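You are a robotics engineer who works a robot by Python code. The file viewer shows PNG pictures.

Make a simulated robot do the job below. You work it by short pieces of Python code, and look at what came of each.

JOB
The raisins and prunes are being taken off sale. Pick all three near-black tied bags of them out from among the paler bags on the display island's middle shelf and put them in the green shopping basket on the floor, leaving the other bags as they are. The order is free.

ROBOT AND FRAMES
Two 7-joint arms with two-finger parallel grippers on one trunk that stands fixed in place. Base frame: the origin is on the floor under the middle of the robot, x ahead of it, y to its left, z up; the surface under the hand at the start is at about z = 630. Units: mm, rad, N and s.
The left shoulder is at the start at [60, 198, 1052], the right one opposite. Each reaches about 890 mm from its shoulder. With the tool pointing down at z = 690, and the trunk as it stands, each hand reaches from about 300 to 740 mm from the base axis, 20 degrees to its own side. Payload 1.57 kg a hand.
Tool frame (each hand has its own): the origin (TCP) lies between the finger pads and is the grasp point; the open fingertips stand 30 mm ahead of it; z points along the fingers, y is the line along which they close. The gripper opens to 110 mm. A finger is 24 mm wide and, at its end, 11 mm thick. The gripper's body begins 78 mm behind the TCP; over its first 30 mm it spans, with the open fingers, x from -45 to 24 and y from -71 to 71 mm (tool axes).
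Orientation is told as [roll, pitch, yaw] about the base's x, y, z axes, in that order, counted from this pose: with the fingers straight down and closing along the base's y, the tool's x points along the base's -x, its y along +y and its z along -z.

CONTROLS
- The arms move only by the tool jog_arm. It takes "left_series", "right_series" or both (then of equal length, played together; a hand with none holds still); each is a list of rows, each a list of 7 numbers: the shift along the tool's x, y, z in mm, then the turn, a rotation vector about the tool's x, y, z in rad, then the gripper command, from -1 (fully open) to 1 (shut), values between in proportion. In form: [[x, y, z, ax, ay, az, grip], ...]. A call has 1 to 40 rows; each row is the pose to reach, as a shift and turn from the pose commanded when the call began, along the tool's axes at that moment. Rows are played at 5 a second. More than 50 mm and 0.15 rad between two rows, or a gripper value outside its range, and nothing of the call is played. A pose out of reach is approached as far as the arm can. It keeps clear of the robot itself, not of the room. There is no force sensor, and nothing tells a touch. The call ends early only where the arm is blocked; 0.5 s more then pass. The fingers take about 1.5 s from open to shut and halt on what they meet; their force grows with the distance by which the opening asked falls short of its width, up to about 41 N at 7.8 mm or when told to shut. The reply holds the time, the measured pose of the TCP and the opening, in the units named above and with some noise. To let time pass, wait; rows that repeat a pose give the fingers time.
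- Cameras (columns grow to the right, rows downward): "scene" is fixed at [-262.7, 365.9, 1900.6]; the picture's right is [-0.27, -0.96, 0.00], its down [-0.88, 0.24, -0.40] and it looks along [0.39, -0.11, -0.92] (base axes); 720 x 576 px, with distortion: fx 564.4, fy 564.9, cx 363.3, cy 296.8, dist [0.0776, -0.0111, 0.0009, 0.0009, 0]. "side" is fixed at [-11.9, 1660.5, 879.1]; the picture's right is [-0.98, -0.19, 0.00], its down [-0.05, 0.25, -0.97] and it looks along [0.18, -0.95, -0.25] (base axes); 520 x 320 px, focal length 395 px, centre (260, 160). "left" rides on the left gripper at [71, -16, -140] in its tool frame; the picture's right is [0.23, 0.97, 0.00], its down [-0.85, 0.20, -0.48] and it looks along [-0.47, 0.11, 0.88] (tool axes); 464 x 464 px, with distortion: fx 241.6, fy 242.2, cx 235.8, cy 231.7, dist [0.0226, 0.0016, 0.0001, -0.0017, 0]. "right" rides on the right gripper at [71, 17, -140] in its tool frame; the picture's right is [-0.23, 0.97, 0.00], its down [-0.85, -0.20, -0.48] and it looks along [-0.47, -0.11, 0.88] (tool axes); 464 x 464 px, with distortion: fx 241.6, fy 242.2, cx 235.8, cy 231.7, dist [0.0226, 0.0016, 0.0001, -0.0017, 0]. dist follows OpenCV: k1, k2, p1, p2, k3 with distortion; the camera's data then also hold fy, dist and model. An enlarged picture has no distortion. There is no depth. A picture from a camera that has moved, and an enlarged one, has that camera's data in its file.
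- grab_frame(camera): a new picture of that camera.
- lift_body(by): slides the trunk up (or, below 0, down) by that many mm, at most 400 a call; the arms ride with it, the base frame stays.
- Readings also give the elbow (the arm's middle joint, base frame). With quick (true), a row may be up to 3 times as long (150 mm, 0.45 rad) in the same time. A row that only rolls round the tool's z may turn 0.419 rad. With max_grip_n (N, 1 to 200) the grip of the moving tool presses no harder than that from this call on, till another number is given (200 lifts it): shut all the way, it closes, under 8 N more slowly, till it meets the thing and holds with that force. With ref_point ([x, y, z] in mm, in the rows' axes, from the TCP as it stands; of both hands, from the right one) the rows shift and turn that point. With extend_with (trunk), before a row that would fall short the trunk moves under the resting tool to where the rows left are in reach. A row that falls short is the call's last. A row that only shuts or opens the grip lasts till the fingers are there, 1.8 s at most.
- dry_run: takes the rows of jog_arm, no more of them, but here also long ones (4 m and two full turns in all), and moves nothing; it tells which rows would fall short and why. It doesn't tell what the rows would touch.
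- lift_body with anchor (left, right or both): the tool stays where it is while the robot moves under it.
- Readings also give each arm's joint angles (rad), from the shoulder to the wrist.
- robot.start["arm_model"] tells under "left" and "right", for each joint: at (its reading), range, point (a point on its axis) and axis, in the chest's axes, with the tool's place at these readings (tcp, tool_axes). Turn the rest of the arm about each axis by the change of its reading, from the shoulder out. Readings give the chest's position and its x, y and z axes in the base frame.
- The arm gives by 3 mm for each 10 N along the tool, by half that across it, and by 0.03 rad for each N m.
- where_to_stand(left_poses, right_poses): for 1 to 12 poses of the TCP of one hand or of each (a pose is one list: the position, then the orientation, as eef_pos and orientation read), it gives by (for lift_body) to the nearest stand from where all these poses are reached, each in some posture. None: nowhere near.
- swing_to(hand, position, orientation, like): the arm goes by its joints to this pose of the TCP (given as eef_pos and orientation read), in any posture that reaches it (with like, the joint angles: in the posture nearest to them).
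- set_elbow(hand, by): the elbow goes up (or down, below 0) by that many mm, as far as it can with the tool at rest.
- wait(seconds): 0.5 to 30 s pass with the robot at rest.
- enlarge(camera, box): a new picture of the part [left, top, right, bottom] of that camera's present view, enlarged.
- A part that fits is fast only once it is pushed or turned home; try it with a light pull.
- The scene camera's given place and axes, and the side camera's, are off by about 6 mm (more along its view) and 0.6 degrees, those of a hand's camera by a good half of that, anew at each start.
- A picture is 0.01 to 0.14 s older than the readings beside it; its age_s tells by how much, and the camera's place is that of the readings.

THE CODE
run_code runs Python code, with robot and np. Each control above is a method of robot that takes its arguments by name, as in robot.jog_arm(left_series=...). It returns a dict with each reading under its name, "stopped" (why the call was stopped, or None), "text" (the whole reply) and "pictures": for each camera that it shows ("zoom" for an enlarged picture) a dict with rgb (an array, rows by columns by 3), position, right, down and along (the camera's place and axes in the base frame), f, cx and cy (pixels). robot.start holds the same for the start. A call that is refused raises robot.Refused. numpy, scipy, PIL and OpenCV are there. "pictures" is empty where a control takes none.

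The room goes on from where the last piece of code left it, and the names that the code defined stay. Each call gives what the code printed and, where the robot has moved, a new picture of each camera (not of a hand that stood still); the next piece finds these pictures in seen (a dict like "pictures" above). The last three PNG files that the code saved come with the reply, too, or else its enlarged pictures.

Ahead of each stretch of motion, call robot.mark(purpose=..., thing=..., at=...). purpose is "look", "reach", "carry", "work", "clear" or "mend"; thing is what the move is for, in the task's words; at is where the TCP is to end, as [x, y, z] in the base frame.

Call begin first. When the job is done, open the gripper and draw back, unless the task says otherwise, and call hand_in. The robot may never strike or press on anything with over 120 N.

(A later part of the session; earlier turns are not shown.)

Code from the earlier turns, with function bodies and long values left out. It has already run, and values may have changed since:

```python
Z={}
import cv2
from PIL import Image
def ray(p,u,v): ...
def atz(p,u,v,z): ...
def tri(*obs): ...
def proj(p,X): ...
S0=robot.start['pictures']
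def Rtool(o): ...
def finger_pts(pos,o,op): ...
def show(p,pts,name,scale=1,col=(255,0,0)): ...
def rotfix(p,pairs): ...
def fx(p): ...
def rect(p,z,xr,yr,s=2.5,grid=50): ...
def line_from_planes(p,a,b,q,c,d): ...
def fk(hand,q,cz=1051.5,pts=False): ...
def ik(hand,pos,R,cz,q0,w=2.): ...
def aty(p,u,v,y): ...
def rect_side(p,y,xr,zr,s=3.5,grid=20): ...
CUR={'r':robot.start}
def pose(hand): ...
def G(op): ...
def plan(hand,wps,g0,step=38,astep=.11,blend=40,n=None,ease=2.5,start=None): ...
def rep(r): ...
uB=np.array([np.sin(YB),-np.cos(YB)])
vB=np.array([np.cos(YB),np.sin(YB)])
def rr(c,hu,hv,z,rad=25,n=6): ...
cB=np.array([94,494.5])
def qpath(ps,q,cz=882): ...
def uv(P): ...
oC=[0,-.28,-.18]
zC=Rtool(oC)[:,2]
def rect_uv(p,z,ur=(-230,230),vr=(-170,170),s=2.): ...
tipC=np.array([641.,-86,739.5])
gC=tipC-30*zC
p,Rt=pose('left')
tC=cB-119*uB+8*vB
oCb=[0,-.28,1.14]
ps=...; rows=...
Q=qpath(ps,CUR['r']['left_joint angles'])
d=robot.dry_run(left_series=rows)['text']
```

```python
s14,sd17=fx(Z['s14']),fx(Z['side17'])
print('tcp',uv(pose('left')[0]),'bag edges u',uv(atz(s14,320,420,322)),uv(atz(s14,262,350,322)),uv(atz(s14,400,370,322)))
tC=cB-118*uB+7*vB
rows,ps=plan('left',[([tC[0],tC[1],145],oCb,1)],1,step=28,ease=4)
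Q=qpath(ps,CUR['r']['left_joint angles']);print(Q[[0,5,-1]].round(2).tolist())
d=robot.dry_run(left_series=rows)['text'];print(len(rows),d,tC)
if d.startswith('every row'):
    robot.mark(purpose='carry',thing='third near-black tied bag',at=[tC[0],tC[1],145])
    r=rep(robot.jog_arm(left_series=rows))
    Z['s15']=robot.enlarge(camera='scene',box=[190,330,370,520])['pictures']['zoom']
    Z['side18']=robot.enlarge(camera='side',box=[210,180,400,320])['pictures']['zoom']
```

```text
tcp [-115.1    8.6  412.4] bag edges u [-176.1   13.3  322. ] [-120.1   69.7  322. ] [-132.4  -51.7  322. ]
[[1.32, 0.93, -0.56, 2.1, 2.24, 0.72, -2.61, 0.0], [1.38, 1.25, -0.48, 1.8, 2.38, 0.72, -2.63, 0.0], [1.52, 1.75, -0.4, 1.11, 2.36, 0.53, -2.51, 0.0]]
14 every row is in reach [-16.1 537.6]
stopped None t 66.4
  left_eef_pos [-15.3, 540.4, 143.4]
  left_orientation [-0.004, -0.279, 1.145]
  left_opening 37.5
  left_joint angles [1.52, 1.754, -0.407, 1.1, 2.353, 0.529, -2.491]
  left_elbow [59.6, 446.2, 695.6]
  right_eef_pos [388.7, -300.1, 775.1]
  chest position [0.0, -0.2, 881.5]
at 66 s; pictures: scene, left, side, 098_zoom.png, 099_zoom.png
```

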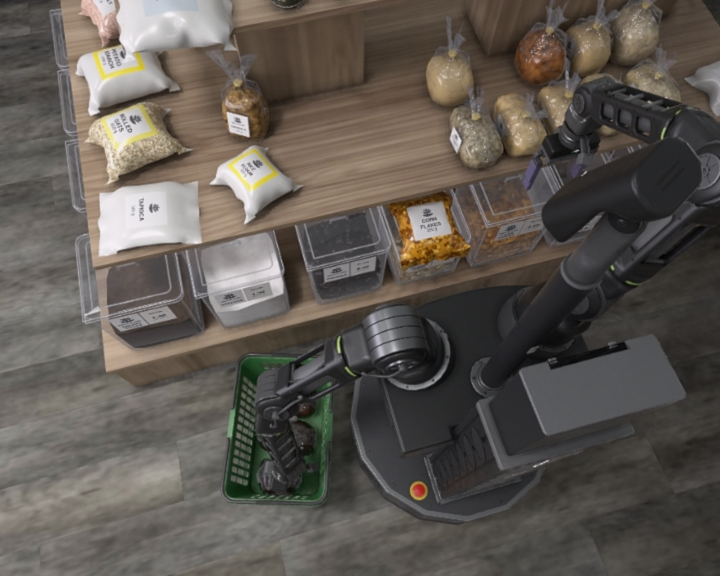

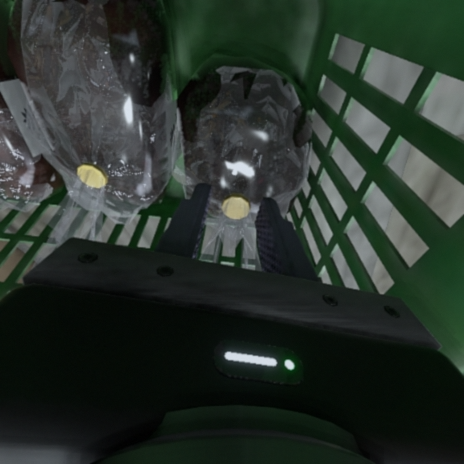

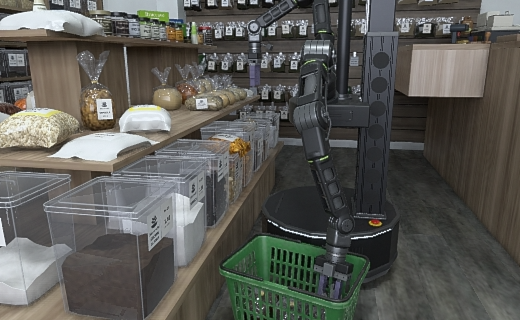

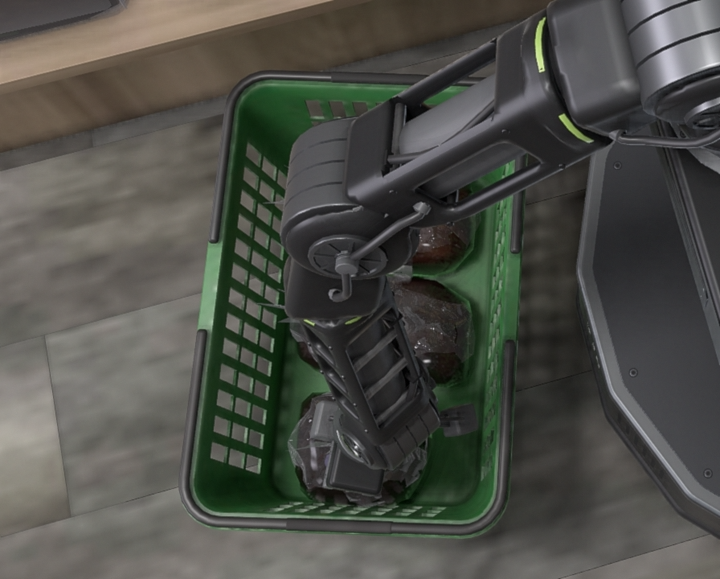

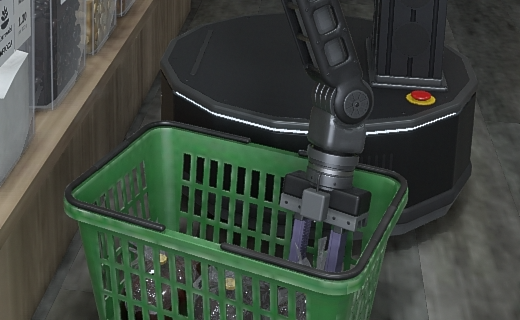

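```python
p,_=pose('left')
end=[p[0]+45,p[1]+10,440]
rows,ps=plan('left',[([p[0]+3,p[1]-2,290],oCb,G(70)),(end,[0,-.2,1.2],-1)],G(70),step=38,ease=2.5)
rows=[[0,0,0,0,0,0,G(70)]]+rows
d=robot.dry_run(left_series=rows)['text'];print(len(rows),d)
if d.startswith('every row'):
    robot.mark(purpose='clear',thing='third near-black tied bag',at=end)
    r=rep(robot.jog_arm(left_series=rows))
    Z['s16']=robot.enlarge(camera='scene',box=[190,330,370,520])['pictures']['zoom']
    Image.fromarray(Z['s16']['rgb']).save('a.png')
    a=S0['scene']['rgb'];b=robot.grab_frame(camera='scene')['pictures']['scene']['rgb']
    Image.fromarray(cv2.resize(np.vstack([a[0:300,60:720],b[0:300,60:720]]),None,fx=1.6,fy=1.6,interpolation=cv2.INTER_CUBIC)).save('b.png')
    Image.fromarray(np.vstack([Z['side5']['rgb'],robot.enlarge(camera='side',box=[0,0,260,160])['pictures']['zoom']['rgb']])).save('c.png')
```

```text
12 every row is in reach
stopped None t 70.2
  left_eef_pos [29.4, 550.2, 440.3]
  left_orientation [0.003, -0.198, 1.199]
  left_opening 107.8
  left_joint angles [1.248, 0.744, -0.49, 2.15, 2.159, 0.454, -2.445]
  left_elbow [113.1, 482.4, 996.4]
  right_eef_pos [388.8, -300.1, 775.1]
  chest position [0.8, 0.2, 881.6]
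at 70 s; pictures: scene, left, side, a.png, b.png, c.png
```

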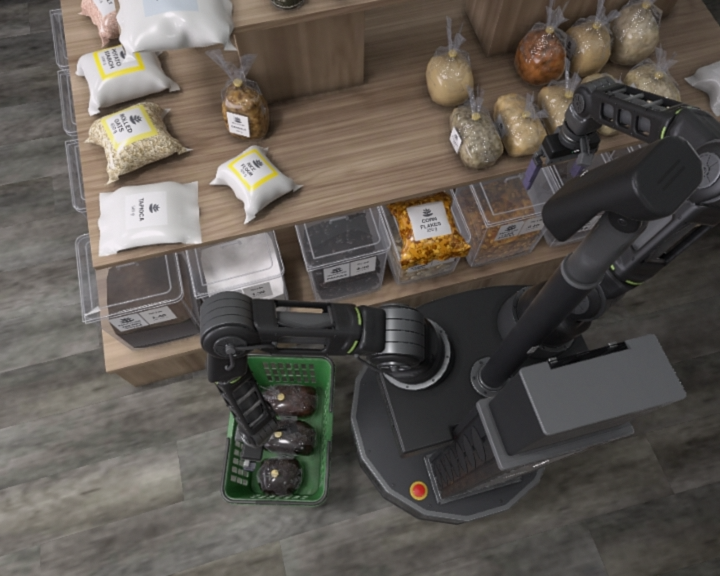

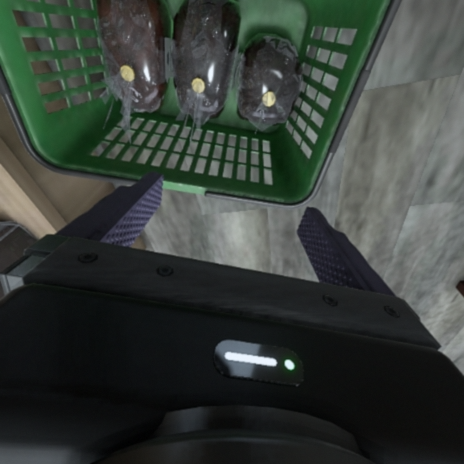

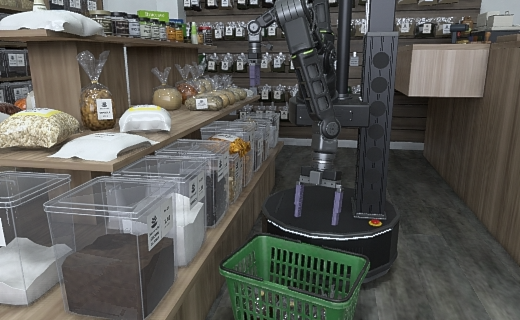

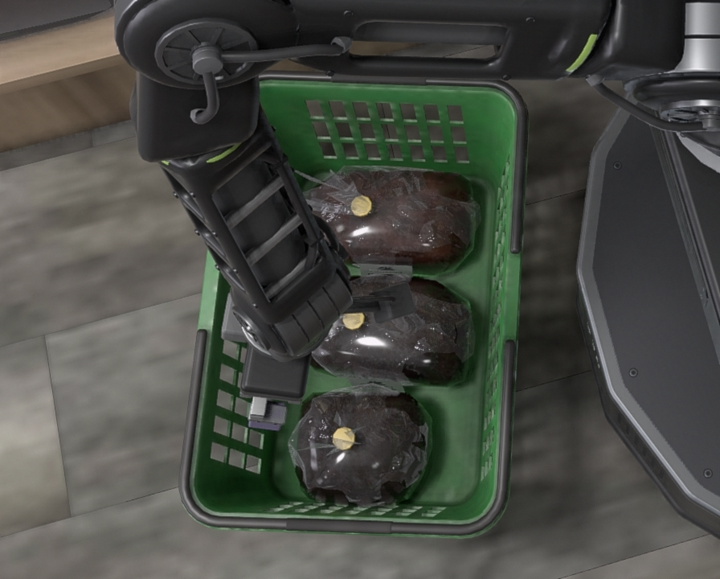

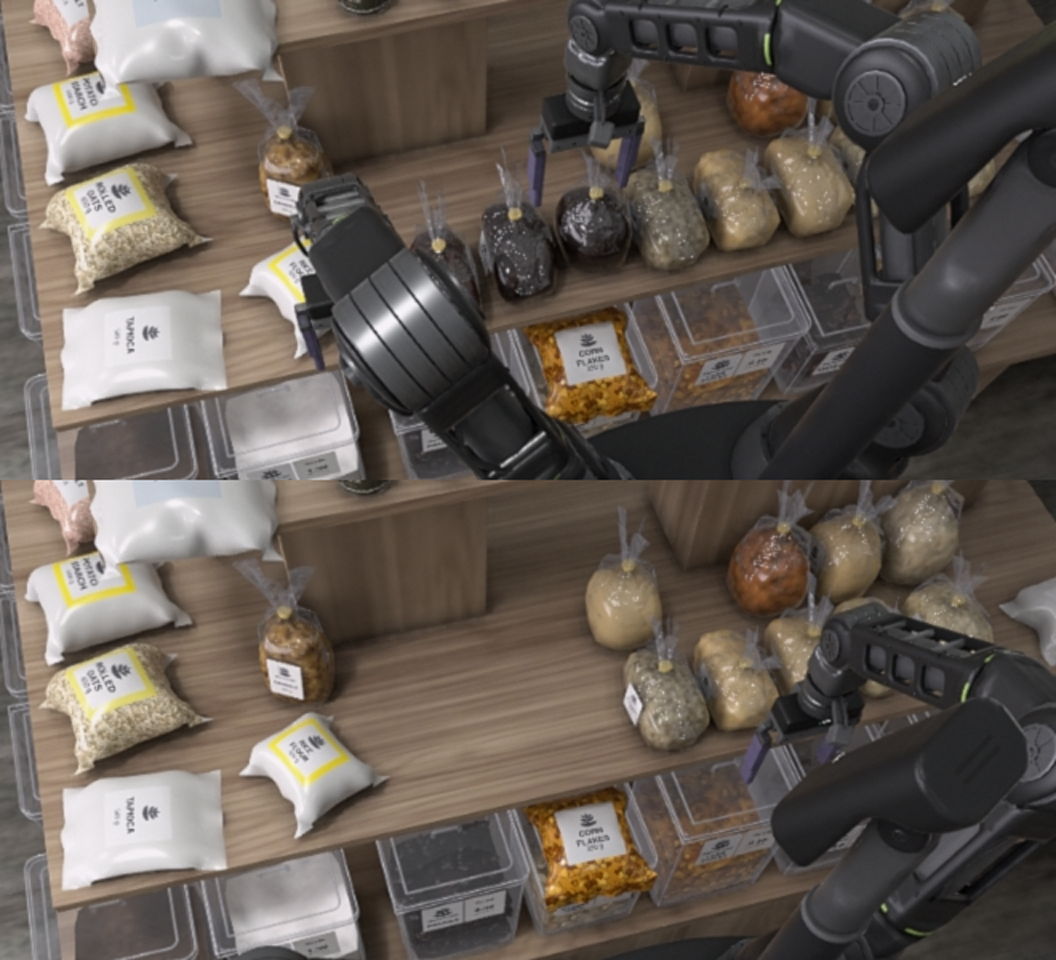

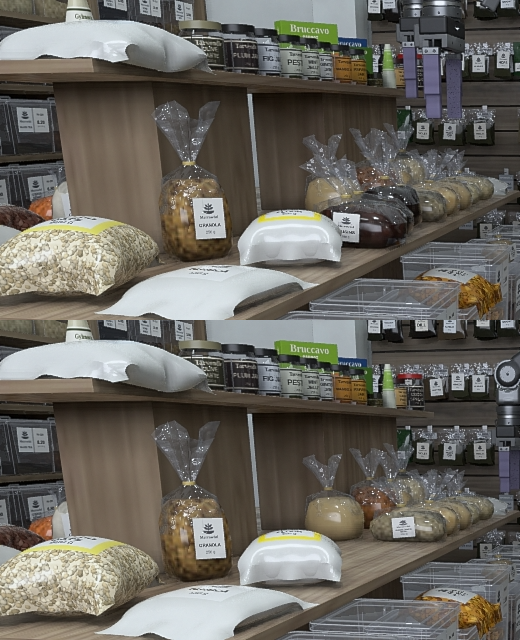

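Request:
hand_in()

```text
Handed in.
```

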